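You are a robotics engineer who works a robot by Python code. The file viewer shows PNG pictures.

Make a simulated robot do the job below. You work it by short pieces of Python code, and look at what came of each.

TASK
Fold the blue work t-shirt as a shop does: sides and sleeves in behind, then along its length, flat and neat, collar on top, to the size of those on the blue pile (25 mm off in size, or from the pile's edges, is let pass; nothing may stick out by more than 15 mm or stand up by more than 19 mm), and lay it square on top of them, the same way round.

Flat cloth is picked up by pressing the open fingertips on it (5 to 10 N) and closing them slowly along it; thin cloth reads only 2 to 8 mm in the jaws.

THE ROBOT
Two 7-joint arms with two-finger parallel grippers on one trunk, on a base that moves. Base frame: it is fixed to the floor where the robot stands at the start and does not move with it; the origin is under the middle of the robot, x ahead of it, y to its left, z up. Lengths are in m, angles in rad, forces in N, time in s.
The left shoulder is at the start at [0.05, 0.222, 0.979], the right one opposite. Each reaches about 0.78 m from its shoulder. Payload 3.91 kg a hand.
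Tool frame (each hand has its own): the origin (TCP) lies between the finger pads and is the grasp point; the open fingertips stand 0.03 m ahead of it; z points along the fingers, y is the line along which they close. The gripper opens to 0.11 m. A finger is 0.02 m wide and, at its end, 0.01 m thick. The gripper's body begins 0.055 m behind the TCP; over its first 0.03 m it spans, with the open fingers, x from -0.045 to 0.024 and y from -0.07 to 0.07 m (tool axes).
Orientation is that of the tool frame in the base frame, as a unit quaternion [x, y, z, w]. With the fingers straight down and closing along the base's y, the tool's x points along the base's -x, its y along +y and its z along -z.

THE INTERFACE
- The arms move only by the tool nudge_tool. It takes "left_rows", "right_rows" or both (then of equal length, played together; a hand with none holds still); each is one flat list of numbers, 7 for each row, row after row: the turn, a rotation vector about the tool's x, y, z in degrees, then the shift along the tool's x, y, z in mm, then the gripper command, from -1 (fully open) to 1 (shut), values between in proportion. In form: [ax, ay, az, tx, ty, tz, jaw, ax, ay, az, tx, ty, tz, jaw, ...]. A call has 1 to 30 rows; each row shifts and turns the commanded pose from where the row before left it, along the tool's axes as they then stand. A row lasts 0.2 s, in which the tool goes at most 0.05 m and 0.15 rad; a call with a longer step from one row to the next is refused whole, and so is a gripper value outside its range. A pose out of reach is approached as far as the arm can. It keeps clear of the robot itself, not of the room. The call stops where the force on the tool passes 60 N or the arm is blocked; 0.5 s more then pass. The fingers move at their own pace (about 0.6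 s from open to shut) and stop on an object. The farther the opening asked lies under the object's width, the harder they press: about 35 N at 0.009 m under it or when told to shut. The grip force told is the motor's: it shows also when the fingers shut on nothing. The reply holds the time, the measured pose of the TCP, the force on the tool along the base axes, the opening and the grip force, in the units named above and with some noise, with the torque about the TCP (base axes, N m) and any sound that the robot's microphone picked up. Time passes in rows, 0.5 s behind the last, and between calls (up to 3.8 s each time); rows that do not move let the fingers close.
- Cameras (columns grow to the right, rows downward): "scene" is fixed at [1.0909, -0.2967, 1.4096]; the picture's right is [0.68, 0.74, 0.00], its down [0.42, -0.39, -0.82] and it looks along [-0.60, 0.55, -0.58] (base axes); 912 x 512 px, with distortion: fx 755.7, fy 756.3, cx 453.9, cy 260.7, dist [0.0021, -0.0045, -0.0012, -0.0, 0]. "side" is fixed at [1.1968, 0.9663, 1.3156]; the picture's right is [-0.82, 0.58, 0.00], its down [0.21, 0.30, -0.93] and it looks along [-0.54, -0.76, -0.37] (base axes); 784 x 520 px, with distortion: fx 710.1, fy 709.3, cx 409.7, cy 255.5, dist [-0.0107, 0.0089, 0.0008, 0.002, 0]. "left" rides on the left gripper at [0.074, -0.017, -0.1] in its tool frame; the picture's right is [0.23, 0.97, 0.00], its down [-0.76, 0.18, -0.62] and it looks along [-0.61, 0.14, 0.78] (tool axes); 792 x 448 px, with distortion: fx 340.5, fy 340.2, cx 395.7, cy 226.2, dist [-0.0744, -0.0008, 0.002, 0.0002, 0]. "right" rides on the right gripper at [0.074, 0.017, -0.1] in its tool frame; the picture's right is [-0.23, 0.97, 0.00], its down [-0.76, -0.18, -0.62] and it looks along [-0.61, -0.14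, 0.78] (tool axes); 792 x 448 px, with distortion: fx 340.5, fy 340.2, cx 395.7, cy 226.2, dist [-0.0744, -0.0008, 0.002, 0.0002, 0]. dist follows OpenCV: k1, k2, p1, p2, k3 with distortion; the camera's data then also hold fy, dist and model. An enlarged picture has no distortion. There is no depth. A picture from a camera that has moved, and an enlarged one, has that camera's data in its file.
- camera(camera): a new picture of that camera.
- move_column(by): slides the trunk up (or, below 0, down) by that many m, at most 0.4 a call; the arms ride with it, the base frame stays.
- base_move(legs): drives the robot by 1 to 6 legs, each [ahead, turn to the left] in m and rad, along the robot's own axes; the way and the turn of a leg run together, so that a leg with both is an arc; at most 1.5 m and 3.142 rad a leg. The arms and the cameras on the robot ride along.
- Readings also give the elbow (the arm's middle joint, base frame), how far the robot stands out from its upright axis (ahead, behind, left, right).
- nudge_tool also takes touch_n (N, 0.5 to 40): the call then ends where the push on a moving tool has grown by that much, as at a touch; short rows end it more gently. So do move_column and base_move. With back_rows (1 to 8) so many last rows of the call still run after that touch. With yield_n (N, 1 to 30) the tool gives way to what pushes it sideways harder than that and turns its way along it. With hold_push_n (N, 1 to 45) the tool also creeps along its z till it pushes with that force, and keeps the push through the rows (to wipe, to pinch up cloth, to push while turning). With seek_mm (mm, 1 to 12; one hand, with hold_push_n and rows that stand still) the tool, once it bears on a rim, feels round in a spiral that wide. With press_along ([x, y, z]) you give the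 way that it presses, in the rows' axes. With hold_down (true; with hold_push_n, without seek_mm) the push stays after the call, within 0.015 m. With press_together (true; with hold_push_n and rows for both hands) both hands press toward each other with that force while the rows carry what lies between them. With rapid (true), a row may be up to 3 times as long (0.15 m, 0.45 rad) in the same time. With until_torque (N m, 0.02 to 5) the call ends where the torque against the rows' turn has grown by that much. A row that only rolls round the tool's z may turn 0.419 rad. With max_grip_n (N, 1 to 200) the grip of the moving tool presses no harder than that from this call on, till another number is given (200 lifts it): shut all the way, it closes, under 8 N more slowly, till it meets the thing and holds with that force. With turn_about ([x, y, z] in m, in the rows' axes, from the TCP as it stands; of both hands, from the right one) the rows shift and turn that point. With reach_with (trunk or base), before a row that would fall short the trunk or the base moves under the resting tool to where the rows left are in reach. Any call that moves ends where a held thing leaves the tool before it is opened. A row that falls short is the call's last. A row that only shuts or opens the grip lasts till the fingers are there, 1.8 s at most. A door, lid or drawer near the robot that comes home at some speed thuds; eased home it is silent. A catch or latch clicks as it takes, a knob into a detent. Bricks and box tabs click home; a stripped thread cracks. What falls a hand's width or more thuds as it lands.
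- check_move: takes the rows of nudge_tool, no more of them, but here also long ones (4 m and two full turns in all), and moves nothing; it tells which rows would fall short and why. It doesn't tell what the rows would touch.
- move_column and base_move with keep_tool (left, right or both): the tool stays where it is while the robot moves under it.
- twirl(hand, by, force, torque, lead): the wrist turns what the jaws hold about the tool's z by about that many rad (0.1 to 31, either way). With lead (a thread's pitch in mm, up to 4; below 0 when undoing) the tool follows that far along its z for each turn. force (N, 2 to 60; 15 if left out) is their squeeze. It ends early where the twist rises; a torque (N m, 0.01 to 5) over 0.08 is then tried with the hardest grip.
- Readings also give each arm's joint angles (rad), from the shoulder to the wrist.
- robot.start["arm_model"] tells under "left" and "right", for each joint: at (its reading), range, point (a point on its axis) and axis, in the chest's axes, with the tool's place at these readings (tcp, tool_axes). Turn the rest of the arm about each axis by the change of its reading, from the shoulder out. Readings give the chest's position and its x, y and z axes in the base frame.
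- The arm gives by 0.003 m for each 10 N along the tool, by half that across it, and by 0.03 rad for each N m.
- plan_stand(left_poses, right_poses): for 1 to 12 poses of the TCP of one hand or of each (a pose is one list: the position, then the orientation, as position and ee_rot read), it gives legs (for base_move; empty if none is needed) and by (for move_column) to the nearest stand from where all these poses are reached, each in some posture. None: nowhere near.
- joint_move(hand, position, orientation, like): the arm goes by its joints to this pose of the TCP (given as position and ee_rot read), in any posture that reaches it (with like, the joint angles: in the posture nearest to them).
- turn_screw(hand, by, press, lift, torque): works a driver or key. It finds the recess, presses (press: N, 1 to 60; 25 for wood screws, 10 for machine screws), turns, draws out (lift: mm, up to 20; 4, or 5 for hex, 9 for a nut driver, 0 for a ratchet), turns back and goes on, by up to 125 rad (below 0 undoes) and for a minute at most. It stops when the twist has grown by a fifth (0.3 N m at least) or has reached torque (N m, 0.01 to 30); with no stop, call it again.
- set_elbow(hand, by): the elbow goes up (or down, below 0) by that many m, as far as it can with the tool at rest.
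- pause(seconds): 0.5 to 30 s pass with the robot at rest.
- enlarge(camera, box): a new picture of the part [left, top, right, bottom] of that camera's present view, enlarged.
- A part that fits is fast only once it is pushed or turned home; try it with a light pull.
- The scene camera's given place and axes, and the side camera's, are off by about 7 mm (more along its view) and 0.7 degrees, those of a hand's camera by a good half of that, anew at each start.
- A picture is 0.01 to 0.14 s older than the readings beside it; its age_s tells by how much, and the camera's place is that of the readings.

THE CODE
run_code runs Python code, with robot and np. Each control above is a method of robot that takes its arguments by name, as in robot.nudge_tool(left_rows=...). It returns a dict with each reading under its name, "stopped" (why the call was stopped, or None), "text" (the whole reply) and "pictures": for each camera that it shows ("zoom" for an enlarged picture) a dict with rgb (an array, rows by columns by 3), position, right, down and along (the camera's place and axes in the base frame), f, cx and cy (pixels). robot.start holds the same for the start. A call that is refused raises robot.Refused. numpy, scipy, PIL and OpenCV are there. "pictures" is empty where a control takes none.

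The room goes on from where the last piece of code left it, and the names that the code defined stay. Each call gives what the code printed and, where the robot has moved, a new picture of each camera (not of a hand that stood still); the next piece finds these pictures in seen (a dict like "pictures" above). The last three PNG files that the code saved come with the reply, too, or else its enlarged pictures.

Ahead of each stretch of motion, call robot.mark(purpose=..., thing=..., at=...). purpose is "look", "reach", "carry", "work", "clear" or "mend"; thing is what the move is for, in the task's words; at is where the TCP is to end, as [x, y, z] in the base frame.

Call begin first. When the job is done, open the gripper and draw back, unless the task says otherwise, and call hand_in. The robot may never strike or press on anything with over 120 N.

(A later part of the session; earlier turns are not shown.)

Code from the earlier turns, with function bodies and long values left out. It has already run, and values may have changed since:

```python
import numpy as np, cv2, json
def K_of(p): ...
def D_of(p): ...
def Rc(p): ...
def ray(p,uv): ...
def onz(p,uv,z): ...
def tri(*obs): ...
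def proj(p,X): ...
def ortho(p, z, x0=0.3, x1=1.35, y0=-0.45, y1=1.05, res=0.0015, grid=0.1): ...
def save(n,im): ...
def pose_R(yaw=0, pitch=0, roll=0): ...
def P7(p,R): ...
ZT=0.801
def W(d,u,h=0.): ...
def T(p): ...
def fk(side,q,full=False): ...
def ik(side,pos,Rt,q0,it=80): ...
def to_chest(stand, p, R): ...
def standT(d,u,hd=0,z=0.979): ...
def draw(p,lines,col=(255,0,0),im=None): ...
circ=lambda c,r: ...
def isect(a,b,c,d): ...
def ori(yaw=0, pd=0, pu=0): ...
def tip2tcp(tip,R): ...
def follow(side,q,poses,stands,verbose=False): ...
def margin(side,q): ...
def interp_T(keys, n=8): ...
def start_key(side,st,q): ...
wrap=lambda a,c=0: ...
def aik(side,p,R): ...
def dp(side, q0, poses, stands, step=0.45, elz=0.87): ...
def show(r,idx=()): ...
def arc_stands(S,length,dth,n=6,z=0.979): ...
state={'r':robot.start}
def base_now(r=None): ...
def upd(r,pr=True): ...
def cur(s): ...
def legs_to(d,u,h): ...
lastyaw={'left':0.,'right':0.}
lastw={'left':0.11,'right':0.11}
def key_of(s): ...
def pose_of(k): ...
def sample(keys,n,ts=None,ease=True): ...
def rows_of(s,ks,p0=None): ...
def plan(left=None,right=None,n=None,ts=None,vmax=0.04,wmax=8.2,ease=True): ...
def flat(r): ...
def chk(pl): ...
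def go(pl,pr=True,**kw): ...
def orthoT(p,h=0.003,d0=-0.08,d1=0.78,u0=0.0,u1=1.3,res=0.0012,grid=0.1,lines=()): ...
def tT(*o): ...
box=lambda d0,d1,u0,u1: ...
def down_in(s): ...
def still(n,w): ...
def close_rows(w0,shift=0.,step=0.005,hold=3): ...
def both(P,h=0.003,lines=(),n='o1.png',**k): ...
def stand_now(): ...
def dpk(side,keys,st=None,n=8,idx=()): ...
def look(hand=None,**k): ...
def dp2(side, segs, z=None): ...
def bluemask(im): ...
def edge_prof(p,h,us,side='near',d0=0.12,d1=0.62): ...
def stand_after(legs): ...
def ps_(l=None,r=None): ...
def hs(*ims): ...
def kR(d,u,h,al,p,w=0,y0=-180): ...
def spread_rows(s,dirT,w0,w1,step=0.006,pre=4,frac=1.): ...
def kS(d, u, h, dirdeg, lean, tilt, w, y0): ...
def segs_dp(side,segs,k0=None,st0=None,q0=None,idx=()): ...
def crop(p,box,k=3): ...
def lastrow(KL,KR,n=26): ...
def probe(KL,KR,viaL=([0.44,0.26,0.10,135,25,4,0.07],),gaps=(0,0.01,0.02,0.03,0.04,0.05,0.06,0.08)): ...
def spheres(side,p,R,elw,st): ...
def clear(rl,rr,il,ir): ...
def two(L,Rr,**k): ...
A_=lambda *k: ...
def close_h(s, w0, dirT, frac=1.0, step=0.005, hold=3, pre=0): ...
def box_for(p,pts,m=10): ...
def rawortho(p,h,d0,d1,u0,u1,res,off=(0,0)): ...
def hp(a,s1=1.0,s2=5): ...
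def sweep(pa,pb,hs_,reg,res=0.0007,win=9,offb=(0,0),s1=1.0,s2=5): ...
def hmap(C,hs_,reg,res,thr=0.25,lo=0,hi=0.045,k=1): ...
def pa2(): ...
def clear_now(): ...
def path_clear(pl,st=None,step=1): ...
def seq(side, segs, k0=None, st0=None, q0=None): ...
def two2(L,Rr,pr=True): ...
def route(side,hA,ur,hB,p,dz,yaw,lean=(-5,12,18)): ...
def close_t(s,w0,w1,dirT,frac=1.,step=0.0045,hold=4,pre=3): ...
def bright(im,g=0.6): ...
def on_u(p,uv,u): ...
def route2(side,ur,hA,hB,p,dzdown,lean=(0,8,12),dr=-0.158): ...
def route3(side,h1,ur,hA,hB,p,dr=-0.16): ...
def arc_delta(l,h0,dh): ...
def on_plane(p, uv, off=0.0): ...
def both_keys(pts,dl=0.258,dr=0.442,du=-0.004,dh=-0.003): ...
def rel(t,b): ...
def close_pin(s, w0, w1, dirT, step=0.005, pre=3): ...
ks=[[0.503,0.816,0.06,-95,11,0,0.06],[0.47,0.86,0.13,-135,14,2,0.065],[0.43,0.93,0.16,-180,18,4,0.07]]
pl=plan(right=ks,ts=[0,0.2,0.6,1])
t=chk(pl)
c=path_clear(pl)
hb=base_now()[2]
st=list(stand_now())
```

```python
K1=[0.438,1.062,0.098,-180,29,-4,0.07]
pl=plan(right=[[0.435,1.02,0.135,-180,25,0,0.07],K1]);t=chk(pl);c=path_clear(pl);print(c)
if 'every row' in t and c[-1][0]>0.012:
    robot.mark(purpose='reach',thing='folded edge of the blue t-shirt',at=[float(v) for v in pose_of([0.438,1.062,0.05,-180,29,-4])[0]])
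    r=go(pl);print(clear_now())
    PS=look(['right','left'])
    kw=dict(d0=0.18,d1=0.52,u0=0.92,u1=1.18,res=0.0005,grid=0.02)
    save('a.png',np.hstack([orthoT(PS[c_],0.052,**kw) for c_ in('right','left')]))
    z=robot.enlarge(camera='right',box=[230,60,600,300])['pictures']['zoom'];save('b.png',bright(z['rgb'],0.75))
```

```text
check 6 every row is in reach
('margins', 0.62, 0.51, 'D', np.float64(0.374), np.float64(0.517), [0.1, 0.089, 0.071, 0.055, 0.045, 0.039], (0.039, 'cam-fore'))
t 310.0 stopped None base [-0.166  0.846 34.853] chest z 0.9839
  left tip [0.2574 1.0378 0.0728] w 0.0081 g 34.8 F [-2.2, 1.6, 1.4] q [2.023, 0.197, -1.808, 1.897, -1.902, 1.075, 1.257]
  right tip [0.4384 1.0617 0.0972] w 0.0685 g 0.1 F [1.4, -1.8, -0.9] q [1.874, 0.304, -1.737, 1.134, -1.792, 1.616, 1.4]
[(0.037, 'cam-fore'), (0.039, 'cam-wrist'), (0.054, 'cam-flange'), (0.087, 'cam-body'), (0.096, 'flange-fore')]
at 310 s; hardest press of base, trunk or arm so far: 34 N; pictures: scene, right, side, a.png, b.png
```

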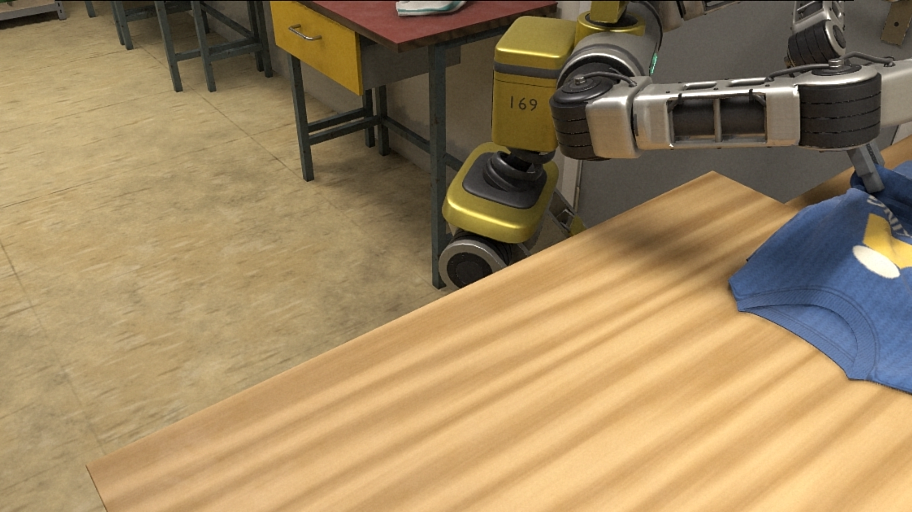

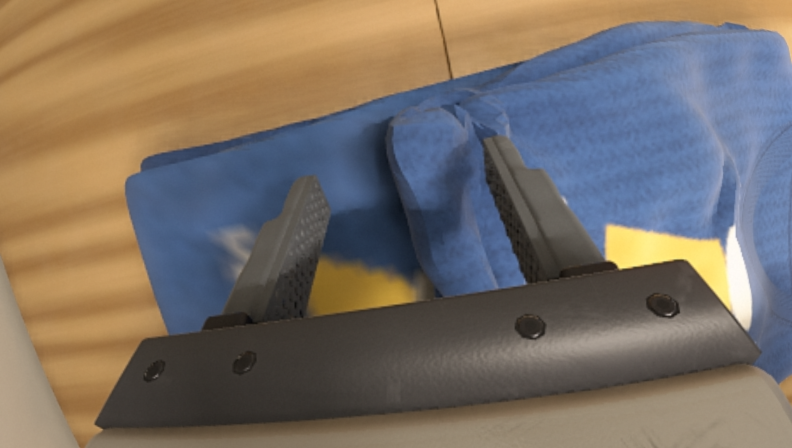

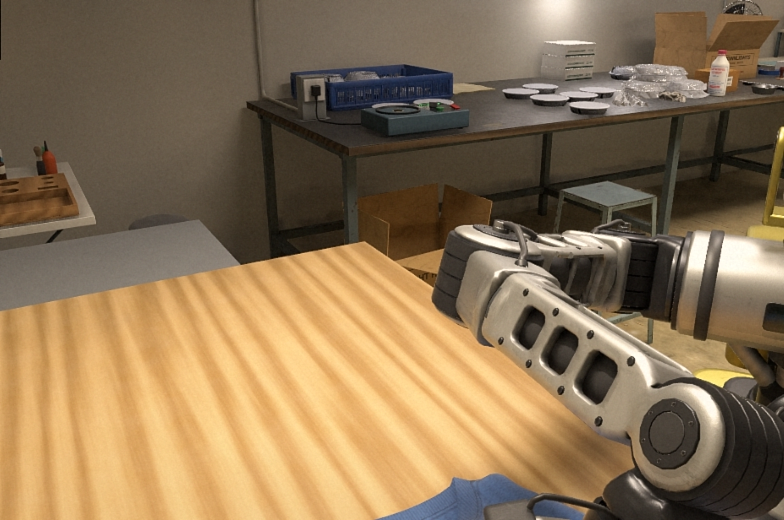

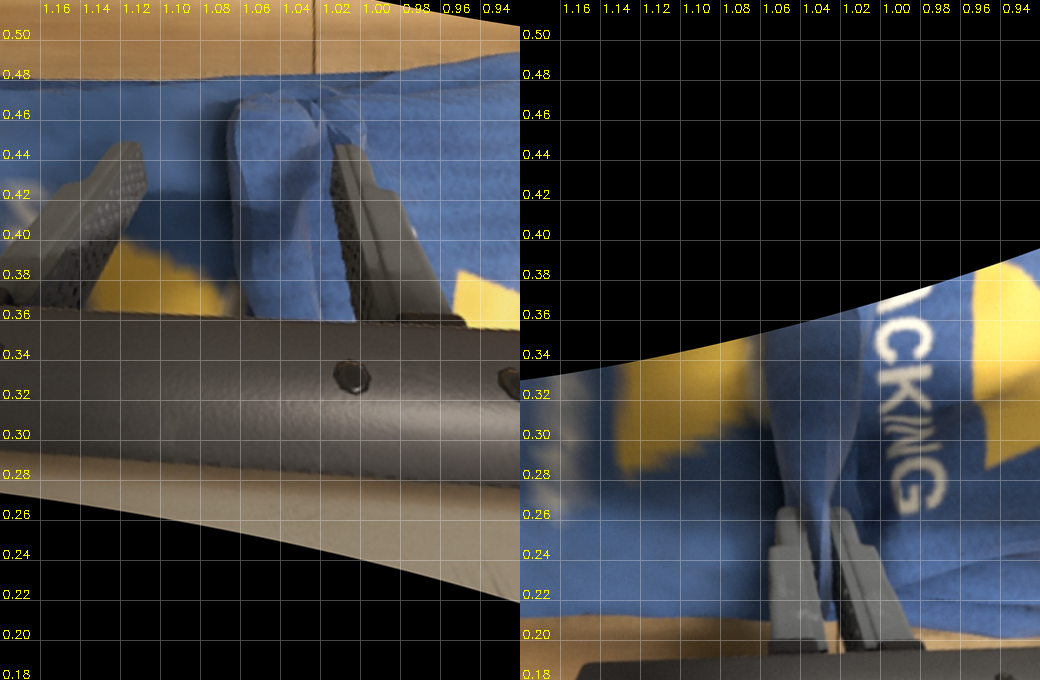

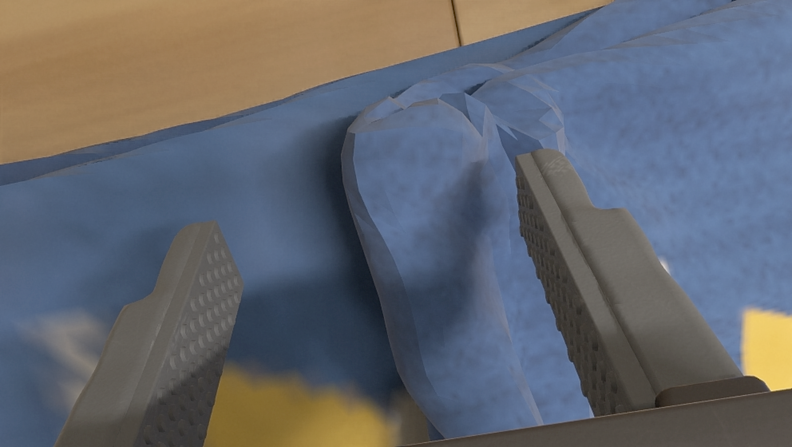

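```python
import inspect
print(key_of('left'), key_of('right'), lastw, lastyaw)
```

```text
[  0.25743199   1.03783184   0.07283524 179.60115014  40.04283212   4.92971443   0.        ] [   0.438381      1.06165911    0.09724901 -180.11097255   29.07230874   -3.97840065    0.07      ] {'left': np.float64(0.0), 'right': np.float64(0.07)} {'left': np.float64(180.0), 'right': np.float64(-180.0)}
at 310 s; hardest press of base, trunk or arm so far: 34 N; pictures: none, as the robot has not moved
```

```python
P=look(['left','right'])
save('a.png',np.vstack([bright(P['left']['rgb'],0.7),bright(P['right']['rgb'],0.7)]))
save('b.png',np.vstack([P['scene']['rgb'][:,:784],P['side']['rgb']]))
print(clear_now())
o=[orthoT(P[c],0.05,0.15,0.58,0.85,1.32,0.0006,0.05) for c in('left','right')]
save('c.png',bright(hs(*o),0.7))
```

```text
[(0.037, 'cam-fore'), (0.039, 'cam-wrist'), (0.054, 'cam-flange'), (0.087, 'cam-body'), (0.096, 'flange-fore')]
at 310 s; hardest press of base, trunk or arm so far: 34 N; pictures: a.png, b.png, c.png
```

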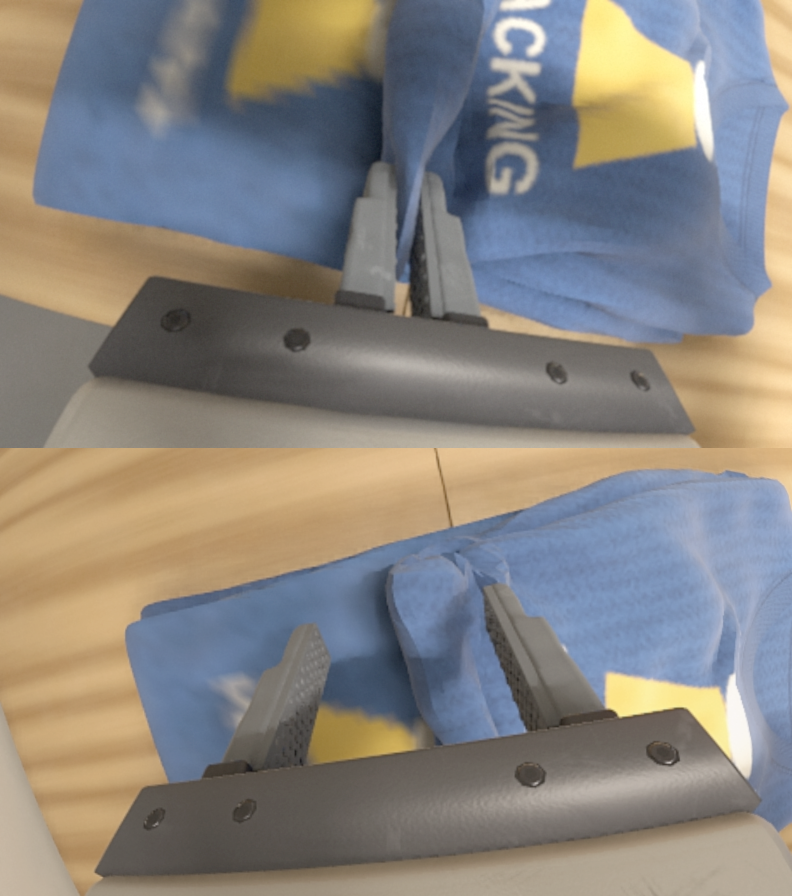

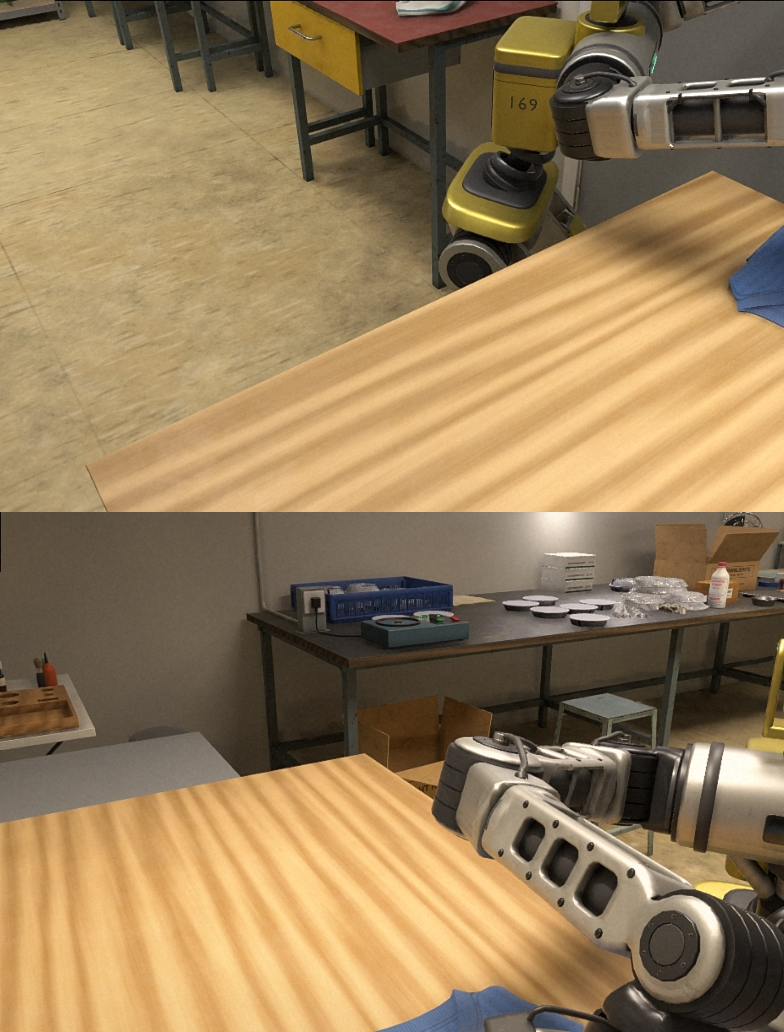

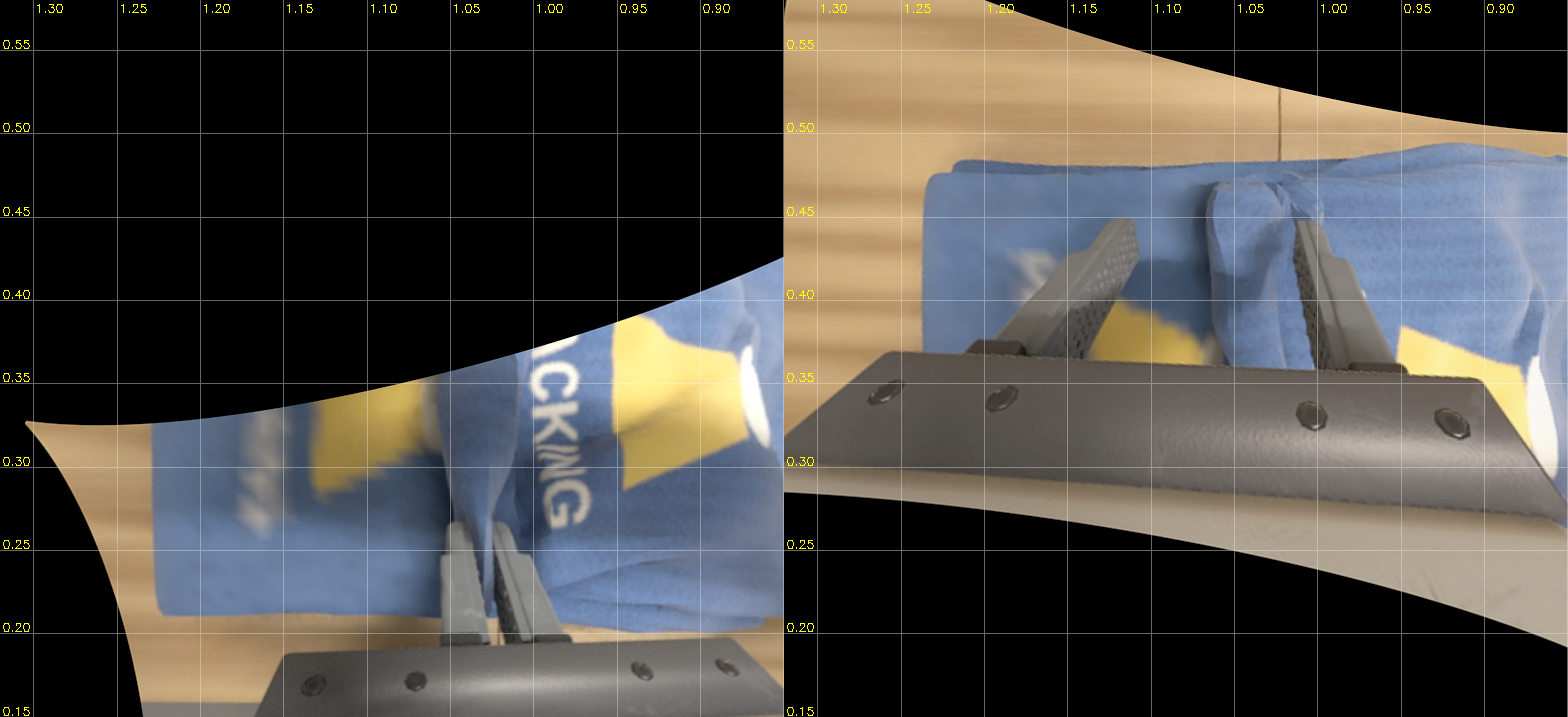

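```python
zr=robot.enlarge(camera='right',box=[330,50,600,300])['pictures']['zoom']
zl=robot.enlarge(camera='left',box=[330,0,792,360])['pictures']['zoom']
save('a.png',bright(zr['rgb'],0.7));save('b.png',bright(zl['rgb'],0.7))
print(zr['rgb'].shape,zl['rgb'].shape)
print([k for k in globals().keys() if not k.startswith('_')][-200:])
```

```text
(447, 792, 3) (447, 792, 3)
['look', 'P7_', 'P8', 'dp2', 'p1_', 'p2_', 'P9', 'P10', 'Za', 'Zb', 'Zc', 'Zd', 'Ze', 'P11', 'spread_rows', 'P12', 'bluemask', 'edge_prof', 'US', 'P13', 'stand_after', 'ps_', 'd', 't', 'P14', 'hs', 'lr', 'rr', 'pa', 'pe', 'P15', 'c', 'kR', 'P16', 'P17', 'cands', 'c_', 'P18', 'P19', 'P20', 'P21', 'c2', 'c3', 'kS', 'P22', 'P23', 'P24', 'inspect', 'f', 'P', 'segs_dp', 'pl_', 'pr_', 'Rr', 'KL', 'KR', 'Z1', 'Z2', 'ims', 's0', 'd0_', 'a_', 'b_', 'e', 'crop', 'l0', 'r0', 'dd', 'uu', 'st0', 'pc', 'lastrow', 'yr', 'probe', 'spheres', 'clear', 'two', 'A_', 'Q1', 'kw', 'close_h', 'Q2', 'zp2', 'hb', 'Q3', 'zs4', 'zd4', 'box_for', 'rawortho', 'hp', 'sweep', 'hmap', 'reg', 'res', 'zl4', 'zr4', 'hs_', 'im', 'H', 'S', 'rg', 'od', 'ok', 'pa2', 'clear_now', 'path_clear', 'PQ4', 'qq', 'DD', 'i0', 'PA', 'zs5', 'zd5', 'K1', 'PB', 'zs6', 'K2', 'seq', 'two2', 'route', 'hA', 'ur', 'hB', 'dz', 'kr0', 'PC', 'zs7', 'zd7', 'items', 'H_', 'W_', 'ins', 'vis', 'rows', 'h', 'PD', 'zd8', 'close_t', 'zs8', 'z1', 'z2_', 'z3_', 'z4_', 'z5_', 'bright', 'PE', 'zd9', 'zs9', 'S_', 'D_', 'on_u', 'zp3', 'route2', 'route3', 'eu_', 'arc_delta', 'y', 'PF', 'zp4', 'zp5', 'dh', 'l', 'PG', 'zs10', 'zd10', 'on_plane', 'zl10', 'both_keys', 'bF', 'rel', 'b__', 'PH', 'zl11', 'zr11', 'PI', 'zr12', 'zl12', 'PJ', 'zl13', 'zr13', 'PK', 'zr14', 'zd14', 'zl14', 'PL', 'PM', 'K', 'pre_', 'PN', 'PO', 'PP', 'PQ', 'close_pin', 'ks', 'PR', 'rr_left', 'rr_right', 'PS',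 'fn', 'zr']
at 310 s; hardest press of base, trunk or arm so far: 34 N; pictures: a.png, b.png
```

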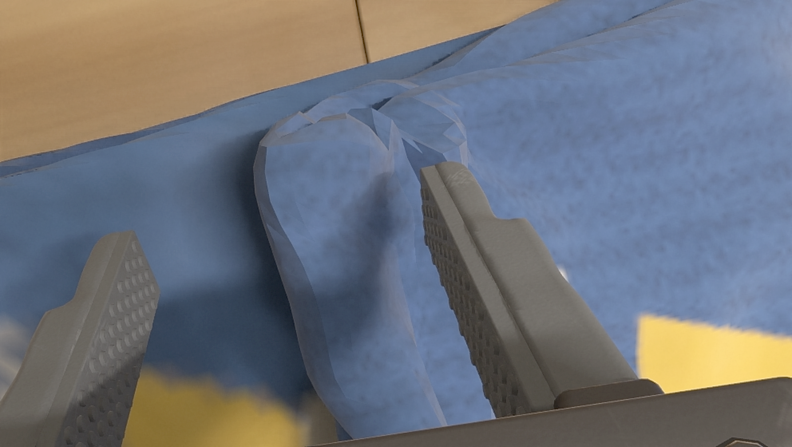

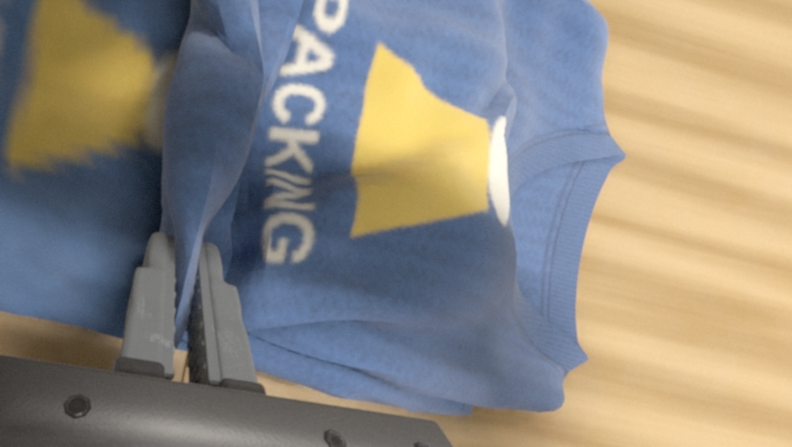

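```python
k=[0.440,1.046,0.050,-180,29,-4,0.07]
pl=plan(right=[[0.439,1.050,0.078,-180,29,-4,0.07],k],n=6)
print(path_clear(pl));chk(pl)
robot.mark(purpose='reach',thing='blue work t-shirt (far corner of the fold)',at=[float(v) for v in pose_of(k)[0]])
r=go(pl,touch_n=7)
print(key_of('right').round(4))
PT=look(['left','right'])
zr=robot.enlarge(camera='right',box=[260,50,620,300])['pictures']['zoom']
save('a.png',bright(zr['rgb'],0.7))
```

```text
('margins', 0.62, 0.55, 'D', np.float64(0.374), np.float64(0.514), [0.037, 0.033, 0.029, 0.026, 0.024, 0.023], (0.023, 'cam-wrist'))
check 6 every row is in reach
t 312.5 stopped None base [-0.166  0.846 34.853] chest z 0.9839
  left tip [0.2573 1.0379 0.0729] w 0.0081 g 34.5 F [-2.1, 1.7, 1.2] q [2.023, 0.197, -1.808, 1.897, -1.902, 1.075, 1.257]
  right tip [0.4399 1.0461 0.0511] w 0.0685 g 0.1 F [-0.7, -0.8, 0.0] q [1.81, 0.379, -1.766, 1.258, -1.84, 1.557, 1.475]
[   0.4399    1.0461    0.0511 -180.111    29.0723   -3.9784    0.07  ]
at 313 s; hardest press of base, trunk or arm so far: 34 N; pictures: scene, right, side, a.png
```

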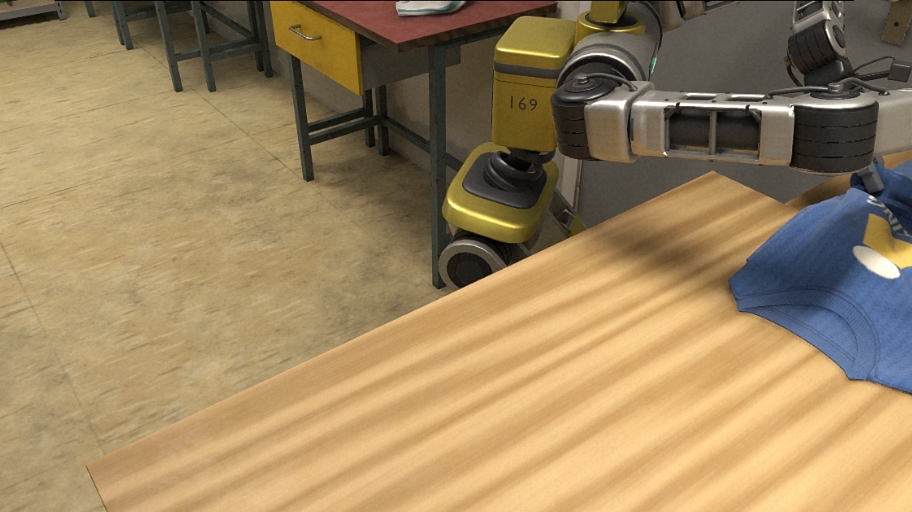

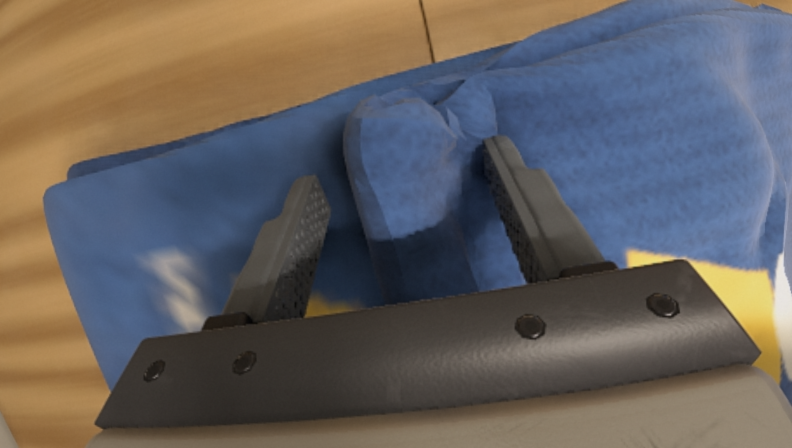

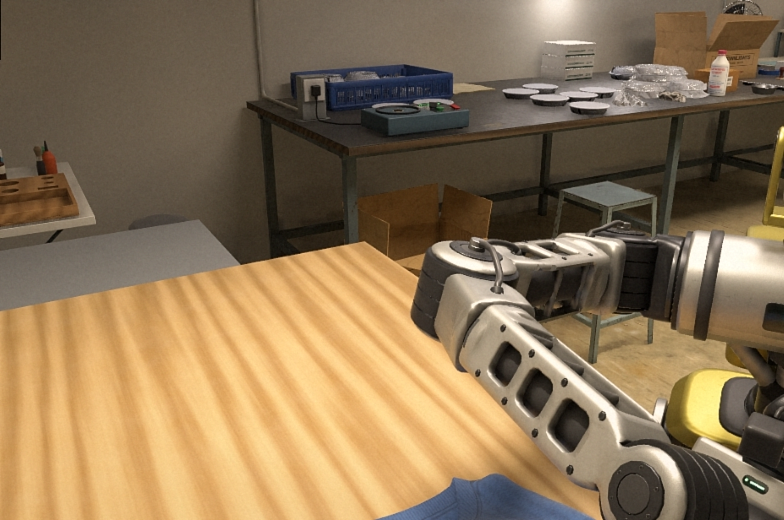

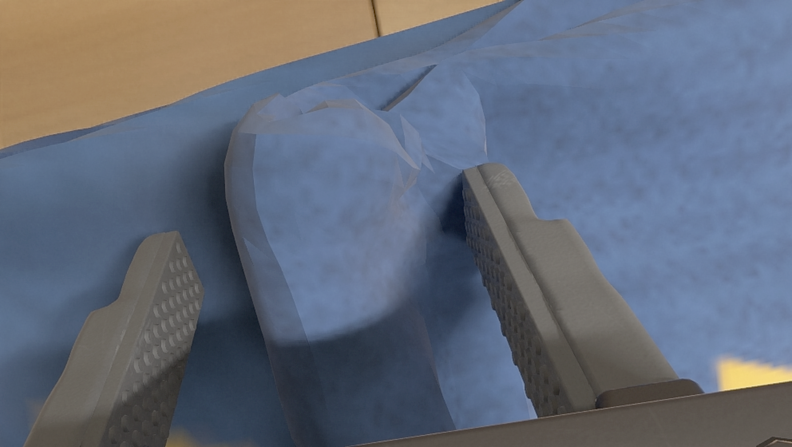

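```python
pa_,pb_=P['right'],PT['right']
for a,b in [((388,125),(346,130)),((470,122),(448,122)),((128,177),(46,188)),((143,159),(70,166)),((606,226),(627,250)),((502,105),(491,82)),((452,79),(435,63))]:
    print(tT((pa_,a),(pb_,b)))
hh=np.arange(0.02,0.10,0.002)
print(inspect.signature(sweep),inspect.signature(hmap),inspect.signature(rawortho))
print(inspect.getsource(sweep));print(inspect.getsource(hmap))
```

```text
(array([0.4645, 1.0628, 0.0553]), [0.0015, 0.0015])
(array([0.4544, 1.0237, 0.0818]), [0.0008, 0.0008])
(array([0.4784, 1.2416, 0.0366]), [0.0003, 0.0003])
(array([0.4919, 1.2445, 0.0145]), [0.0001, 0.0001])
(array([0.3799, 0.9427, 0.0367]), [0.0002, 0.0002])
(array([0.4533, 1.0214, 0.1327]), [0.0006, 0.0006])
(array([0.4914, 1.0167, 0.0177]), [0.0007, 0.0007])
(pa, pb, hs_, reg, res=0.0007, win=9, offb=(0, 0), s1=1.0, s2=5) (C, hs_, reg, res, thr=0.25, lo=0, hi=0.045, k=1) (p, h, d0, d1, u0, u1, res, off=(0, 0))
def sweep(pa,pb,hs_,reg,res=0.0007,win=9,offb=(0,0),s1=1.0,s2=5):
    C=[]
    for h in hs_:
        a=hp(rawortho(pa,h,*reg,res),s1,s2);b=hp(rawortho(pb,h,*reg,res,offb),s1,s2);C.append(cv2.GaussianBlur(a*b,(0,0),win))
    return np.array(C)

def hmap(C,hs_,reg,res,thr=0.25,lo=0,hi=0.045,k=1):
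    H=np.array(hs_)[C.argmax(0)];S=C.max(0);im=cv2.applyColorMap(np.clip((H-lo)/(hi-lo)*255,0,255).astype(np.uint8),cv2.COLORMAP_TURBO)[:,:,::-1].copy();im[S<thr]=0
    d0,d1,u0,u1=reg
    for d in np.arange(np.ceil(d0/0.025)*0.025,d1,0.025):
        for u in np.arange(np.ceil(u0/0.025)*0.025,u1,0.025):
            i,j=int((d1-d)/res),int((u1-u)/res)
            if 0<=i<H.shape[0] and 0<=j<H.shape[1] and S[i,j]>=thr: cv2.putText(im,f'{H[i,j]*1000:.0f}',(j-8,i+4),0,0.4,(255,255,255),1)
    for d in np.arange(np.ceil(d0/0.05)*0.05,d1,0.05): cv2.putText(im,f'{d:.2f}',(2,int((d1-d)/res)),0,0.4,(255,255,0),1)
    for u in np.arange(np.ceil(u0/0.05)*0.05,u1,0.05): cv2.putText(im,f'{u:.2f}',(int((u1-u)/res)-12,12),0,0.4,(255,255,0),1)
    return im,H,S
at 313 s; hardest press of base, trunk or arm so far: 34 N; pictures: none, as the robot has not moved
```

```python
R_=cur('right')[1];v=R_.T@np.array([0,0,-3.5])
rows=[0,0,0,*[float(x) for x in v],1-0.07/0.055]+close_t('right',0.07,0.010,(0,-1),frac=0.65,step=0.006,hold=4,pre=0)
robot.mark(purpose='reach',thing='blue work t-shirt (far corner of the fold)',at=[float(v) for v in pose_of([0.44,1.0265,0.0475,-180,29,-4,0])[0]])
r=robot.nudge_tool(right_rows=rows);lastw['right']=0.;upd(r)
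print(key_of('right').round(4),clear_now())
PU=look(['left','right'])
zr=robot.enlarge(camera='right',box=[260,50,620,300])['pictures']['zoom']
save('a.png',bright(zr['rgb'],0.7))
```

```text
t 315.9 stopped None base [-0.166  0.846 34.853] chest z 0.9839
  left tip [0.2571 1.0379 0.073 ] w 0.0081 g 34.5 F [-2.0, 1.6, 1.2] q [2.023, 0.197, -1.808, 1.897, -1.902, 1.075, 1.257]
  right tip [0.4402 1.0283 0.0516] w 0.0084 g 19.5 F [0.5, 0.7, 5.8] q [1.82, 0.443, -1.768, 1.34, -1.848, 1.56, 1.485]
[   0.4402    1.0283    0.0516 -179.7559   29.3102   -3.876     0.    ] [(0.021, 'cam-wrist'), (0.034, 'cam-fore'), (0.051, 'cam-flange'), (0.081, 'flange-wrist'), (0.089, 'flange-fore')]
at 316 s; hardest press of base, trunk or arm so far: 34 N; pictures: scene, right, side, a.png
```

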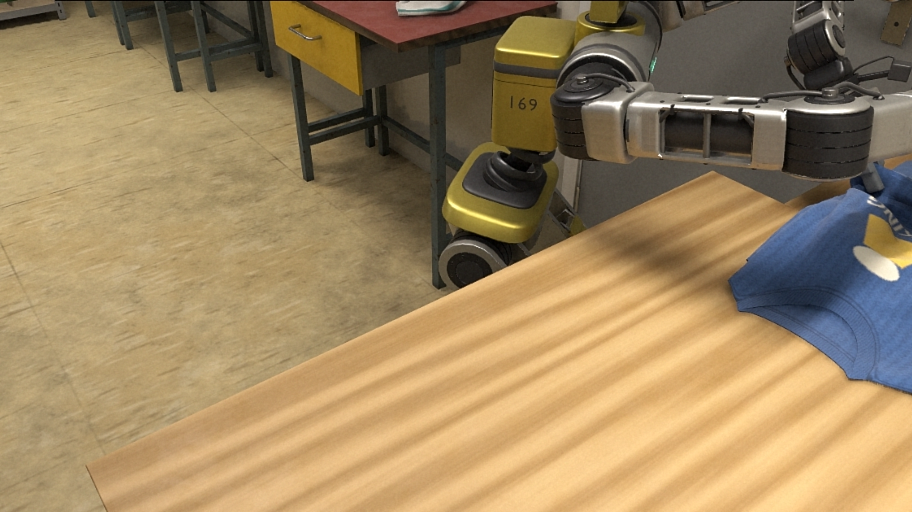

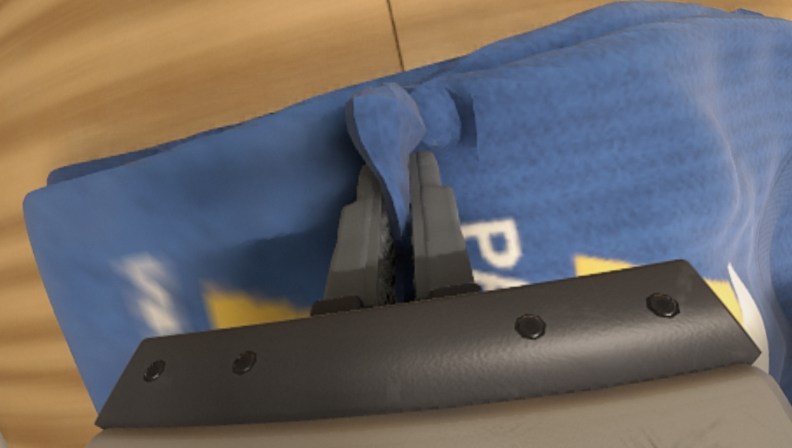

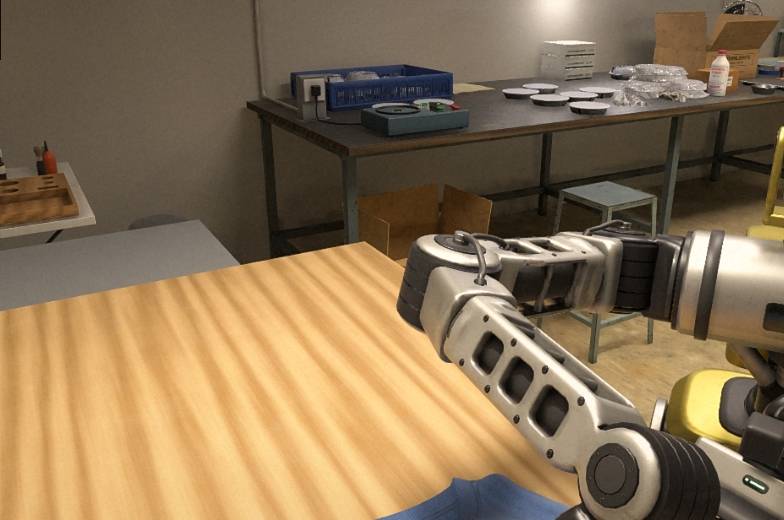

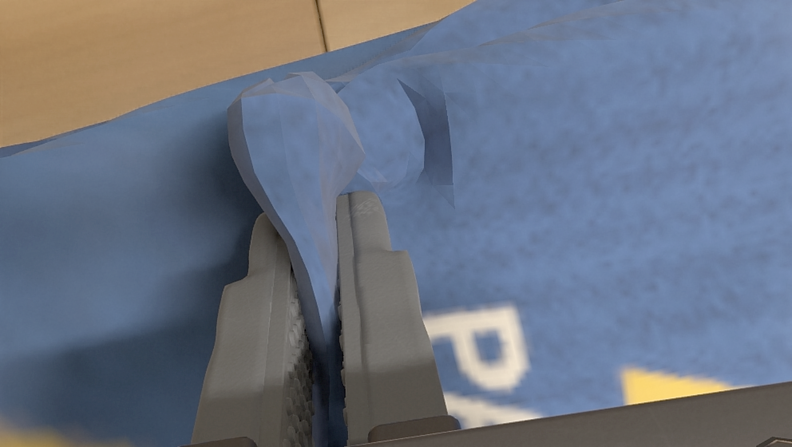

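```python
def dragkeys(pR,pL,pu,puL=None,uR=1.213,uL=1.220,hE=0.056):
    puL=pu if puL is None else puL
    L=[[0.257,1.075,0.078,180,40+(pL-40)*0.2,5+(puL-5)*0.2,0],[0.257,1.16,0.078,180,40+(pL-40)*0.7,5+(puL-5)*0.7,0],[0.257,uL,hE+0.004,180,pL,puL,0]]
    Rr=[[0.440,1.066,0.074,-180,29+(pR-29)*0.2,-4+(pu+4)*0.2,0],[0.440,1.152,0.076,-180,29+(pR-29)*0.7,-4+(pu+4)*0.7,0],[0.440,uR,hE,-180,pR,pu,0]]
    return L,Rr
for pR,pL,pu,puL in [(30,40,10,10),(35,44,10,5),(35,44,15,10),(40,49,5,0),(40,49,10,5),(40,49,15,10),(45,54,0,0),(45,54,5,0),(45,54,10,5),(50,58,0,0)]:
    L,Rr=dragkeys(pR,pL,pu,puL)
    pl=plan(left=L,right=Rr,n=16)
    o=path_clear(pl)
    print((pR,pL,pu,puL),o if isinstance(o,str) else (o[1],o[2],o[4],o[5],o[-1]))
```

```text
(30, 40, 10, 10) right {'at': 15, 'why': 'none', 'D': np.float64(0.588)}
(35, 44, 10, 5) (0.6, 0.25, np.float64(0.386), np.float64(0.579), (0.021, 'cam-wrist'))
(35, 44, 15, 10) (0.59, 0.37, np.float64(0.381), np.float64(0.564), (0.021, 'cam-wrist'))
(40, 49, 5, 0) (0.57, 0.12, np.float64(0.38), np.float64(0.585), (0.019, 'cam-wrist'))
(40, 49, 10, 5) (0.56, 0.29, np.float64(0.374), np.float64(0.57), (0.02, 'cam-wrist'))
(40, 49, 15, 10) (0.56, 0.39, np.float64(0.374), np.float64(0.556), (0.021, 'cam-wrist'))
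(45, 54, 0, 0) right {'at': 14, 'why': 'none', 'D': np.float64(0.589)}
(45, 54, 5, 0) (0.54, 0.19, np.float64(0.374), np.float64(0.578), (0.017, 'cam-wrist'))
(45, 54, 10, 5) (0.53, 0.32, np.float64(0.374), np.float64(0.563), (0.018, 'cam-wrist'))
(50, 58, 0, 0) (0.51, 0.04, np.float64(0.373), np.float64(0.586), (0.008, 'cam-wrist'))
at 316 s; hardest press of base, trunk or arm so far: 34 N; pictures: none, as the robot has not moved
```

```python
L=[[0.257,1.075,0.078,180,42,4,0],[0.257,1.14,0.078,180,46,2,0],[0.257,1.196,0.072,180,48,0,0]]
Rr=[[0.440,1.066,0.074,-180,31.5,-1,0],[0.440,1.132,0.076,-180,36,5,0],[0.440,1.189,0.069,-180,39,9,0]]
pl=plan(left=L,right=Rr,n=14)
print(path_clear(pl));t=chk(pl)
assert 'every row' in t
robot.mark(purpose='carry',thing='blue work t-shirt onto the blue pile',at=[float(v) for v in pose_of(Rr[-1])[0]])
r=go(pl)
print(clear_now(),T(np.array(r['left_elbow'])))
PV=look(['left','right'])
o=[orthoT(PV[c],0.045,0.15,0.58,0.82,1.32,0.00065,0.05) for c in('left','right')]
save('c.png',bright(hs(*o),0.7))
```

```text
('margins', 0.56, 0.4, 'D', np.float64(0.374), np.float64(0.556), [0.021, 0.021, 0.022, 0.022, 0.022, 0.022, 0.022, 0.023, 0.024, 0.024, 0.025, 0.026, 0.026, 0.027], (0.021, 'cam-wrist'))
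check 14 every row is in reach
t 319.3 stopped None base [-0.166  0.846 34.853] chest z 0.9835
  left tip [0.2577 1.1961 0.0719] w 0.0081 g 34.1 F [-1.1, -0.1, 0.6] q [1.934, 0.667, -1.892, 1.901, -1.957, 0.747, 0.885]
  right tip [0.4403 1.1878 0.0645] w 0.0081 g 19.7 F [0.1, -2.7, -0.4] q [1.742, 0.003, -1.74, 0.801, -1.981, 1.319, 1.482]
[(0.027, 'cam-wrist'), (0.04, 'cam-fore'), (0.058, 'cam-flange'), (0.074, 'body-wrist'), (0.074, 'flange-wrist')] [-0.15677309  1.33011783  0.264     ]
at 319 s; hardest press of base, trunk or arm so far: 34 N; pictures: scene, right, left, side, c.png
```

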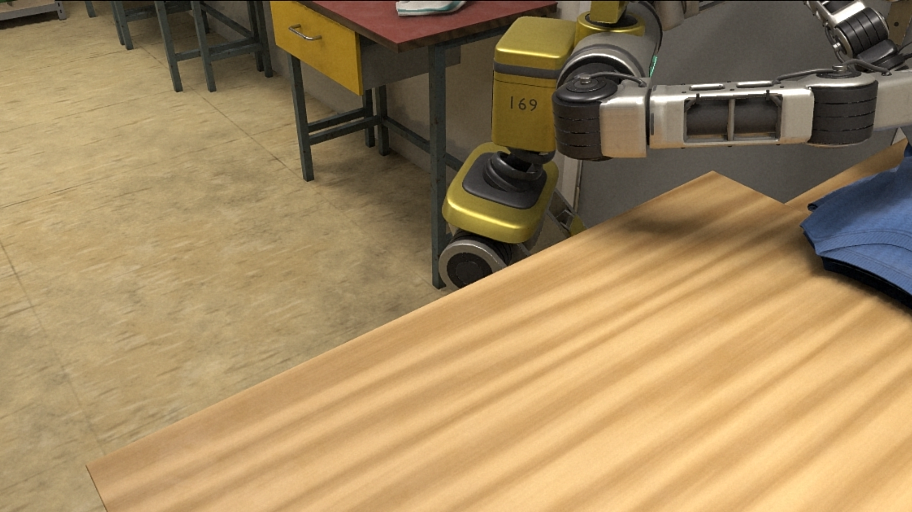

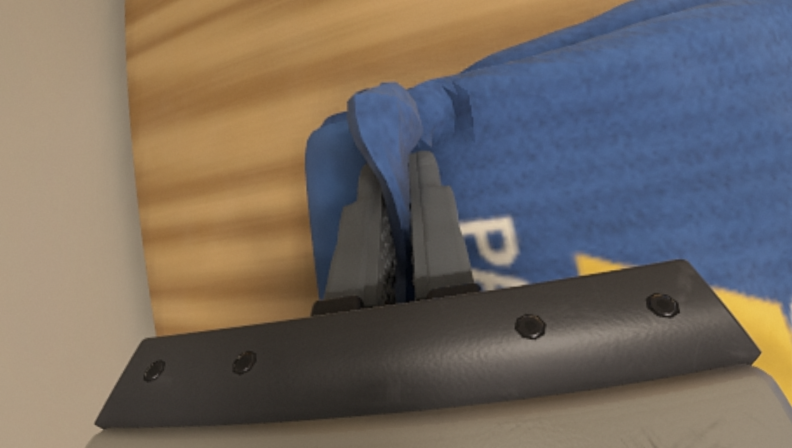

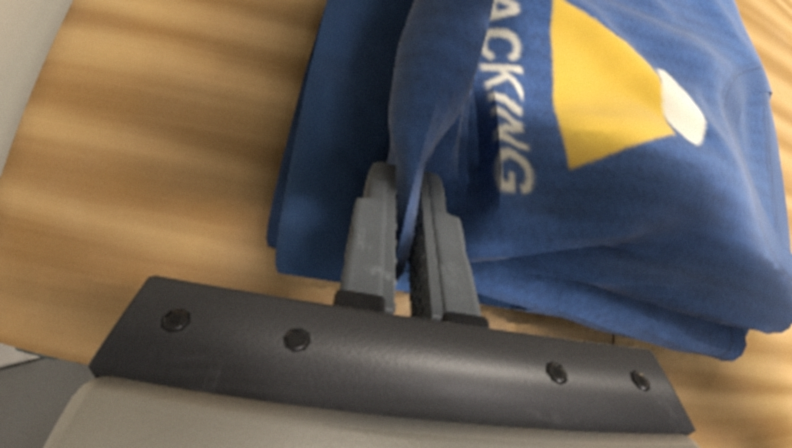

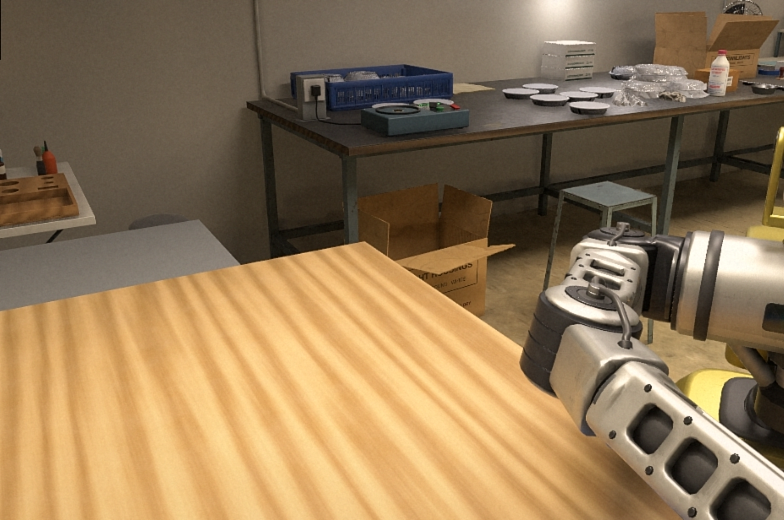

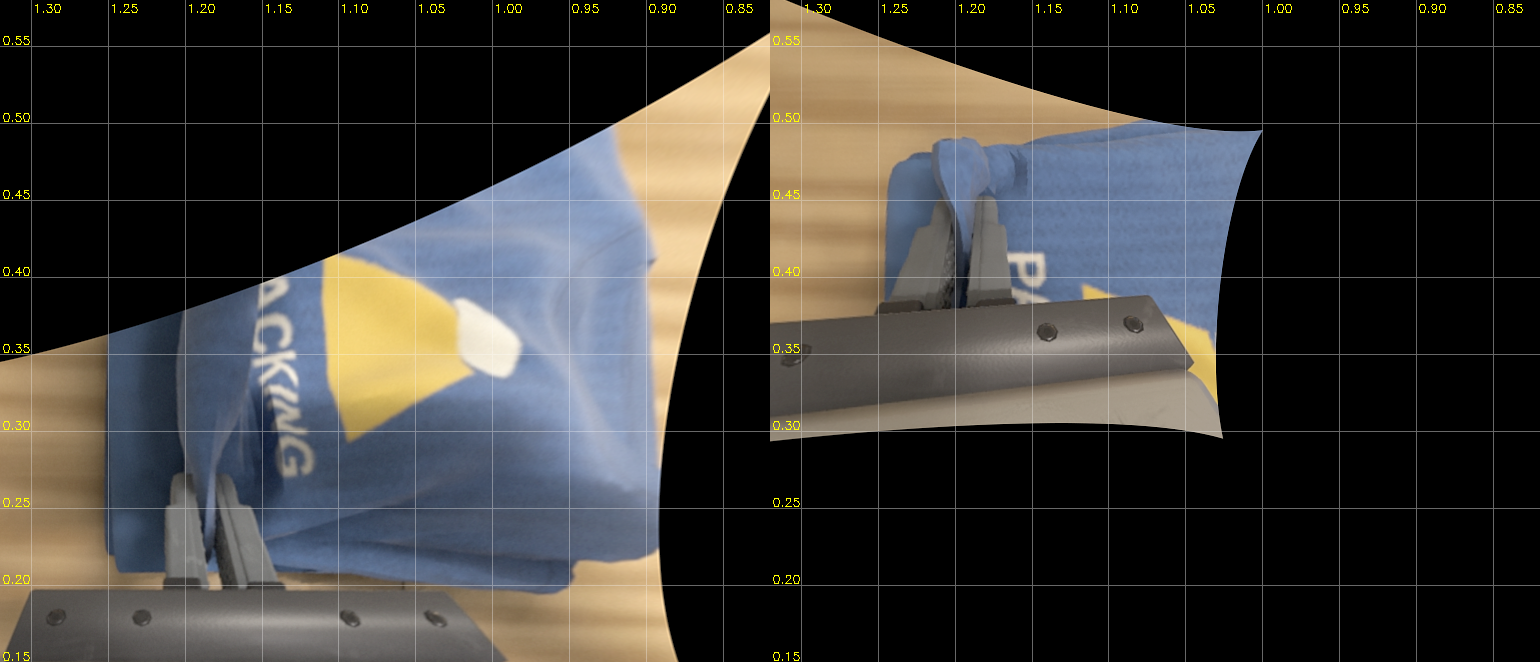

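```python
zs=robot.enlarge(camera='scene',box=[740,140,912,330])['pictures']['zoom']
zl=robot.enlarge(camera='left',box=[430,0,792,380])['pictures']['zoom']
save('a.png',bright(zs['rgb'],0.55));save('b.png',bright(zl['rgb'],0.6))
zsV,zlV=zs,zl
for h in(0.02,0.03,0.04):
    print(h,[T(onz(PV['scene'],uv,ZT+h)).round(3) for uv in[(817,253),(802,227),(808,207),(823,266)]])
print(tT((PV['scene'],(802,227)),(PV['left'],(780,330))))
print(tT((PV['scene'],(808,207)),(PV['left'],(740,357))))
```

```text
0.02 [array([0.252, 0.905, 0.02 ]), array([0.202, 0.948, 0.02 ]), array([0.176, 1.005, 0.02 ]), array([0.274, 0.884, 0.02 ])]
0.03 [array([0.258, 0.89 , 0.03 ]), array([0.209, 0.932, 0.03 ]), array([0.183, 0.988, 0.03 ]), array([0.28 , 0.868, 0.03 ])]
0.04 [array([0.264, 0.874, 0.04 ]), array([0.216, 0.916, 0.04 ]), array([0.191, 0.971, 0.04 ]), array([0.286, 0.853, 0.04 ])]
(array([0.2187, 0.9081, 0.045 ]), [0.001, 0.001])
(array([0.1972, 0.9572, 0.0481]), [0.0, 0.0])
at 319 s; hardest press of base, trunk or arm so far: 34 N; pictures: a.png, b.png
```

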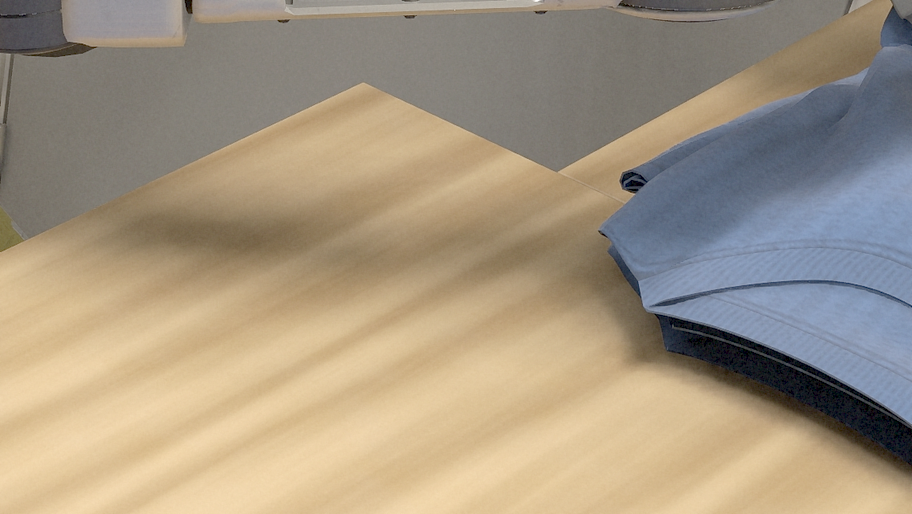

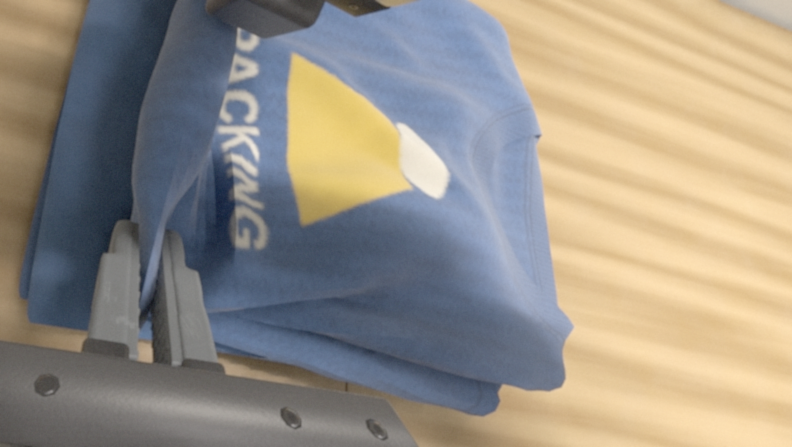

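```python
print('neck',tT((zsV,(645,305)),(zlV,(573,326))))
print('shoulder',tT((zsV,(599,232)),(zlV,(563,385))))
print('hem',tT((zsV,(621,183)),(zlV,(492,413))))
print('vee',tT((zsV,(760,250)),(zlV,(520,290))))
for h in(0.03,0.04,0.05): print(h,[T(onz(zlV,uv,ZT+h)).round(3) for uv in[(540,135),(510,40),(470,0),(498,383)]])
print([T(onz(zsV,uv,ZT+h)).round(3) for uv,h in[((667,350),0.004),((609,248),0.03),((672,325),0.02)]])
print(key_of('left').round(4),key_of('right').round(4))
```

```text
neck (array([0.2649, 0.8718, 0.0414]), [0.0, 0.0])
shoulder (array([0.2205, 0.9002, 0.0493]), [0.0009, 0.0009])
hem (array([0.1972, 0.9565, 0.0473]), [0.0004, 0.0004])
vee (array([0.2792, 0.9409, 0.0544]), [0.0017, 0.0017])
0.03 [array([0.429, 0.866, 0.03 ]), array([0.517, 0.891, 0.03 ]), array([0.545, 0.933, 0.03 ]), array([0.216, 0.923, 0.03 ])]
0.04 [array([0.417, 0.885, 0.04 ]), array([0.5  , 0.909, 0.04 ]), array([0.527, 0.949, 0.04 ]), array([0.216, 0.939, 0.04 ])]
0.05 [array([0.405, 0.904, 0.05 ]), array([0.484, 0.926, 0.05 ]), array([0.509, 0.964, 0.05 ]), array([0.216, 0.955, 0.05 ])]
[array([0.27 , 0.902, 0.004]), array([0.217, 0.922, 0.03 ]), array([0.269, 0.9  , 0.02 ])]
[  0.2577   1.1961   0.0719 179.9357  48.0866   0.2569   0.    ] [   0.4403    1.1878    0.0645 -180.3864   38.5776    8.6118    0.    ]
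at 319 s; hardest press of base, trunk or arm so far: 34 N; pictures: none, as the robot has not moved
```

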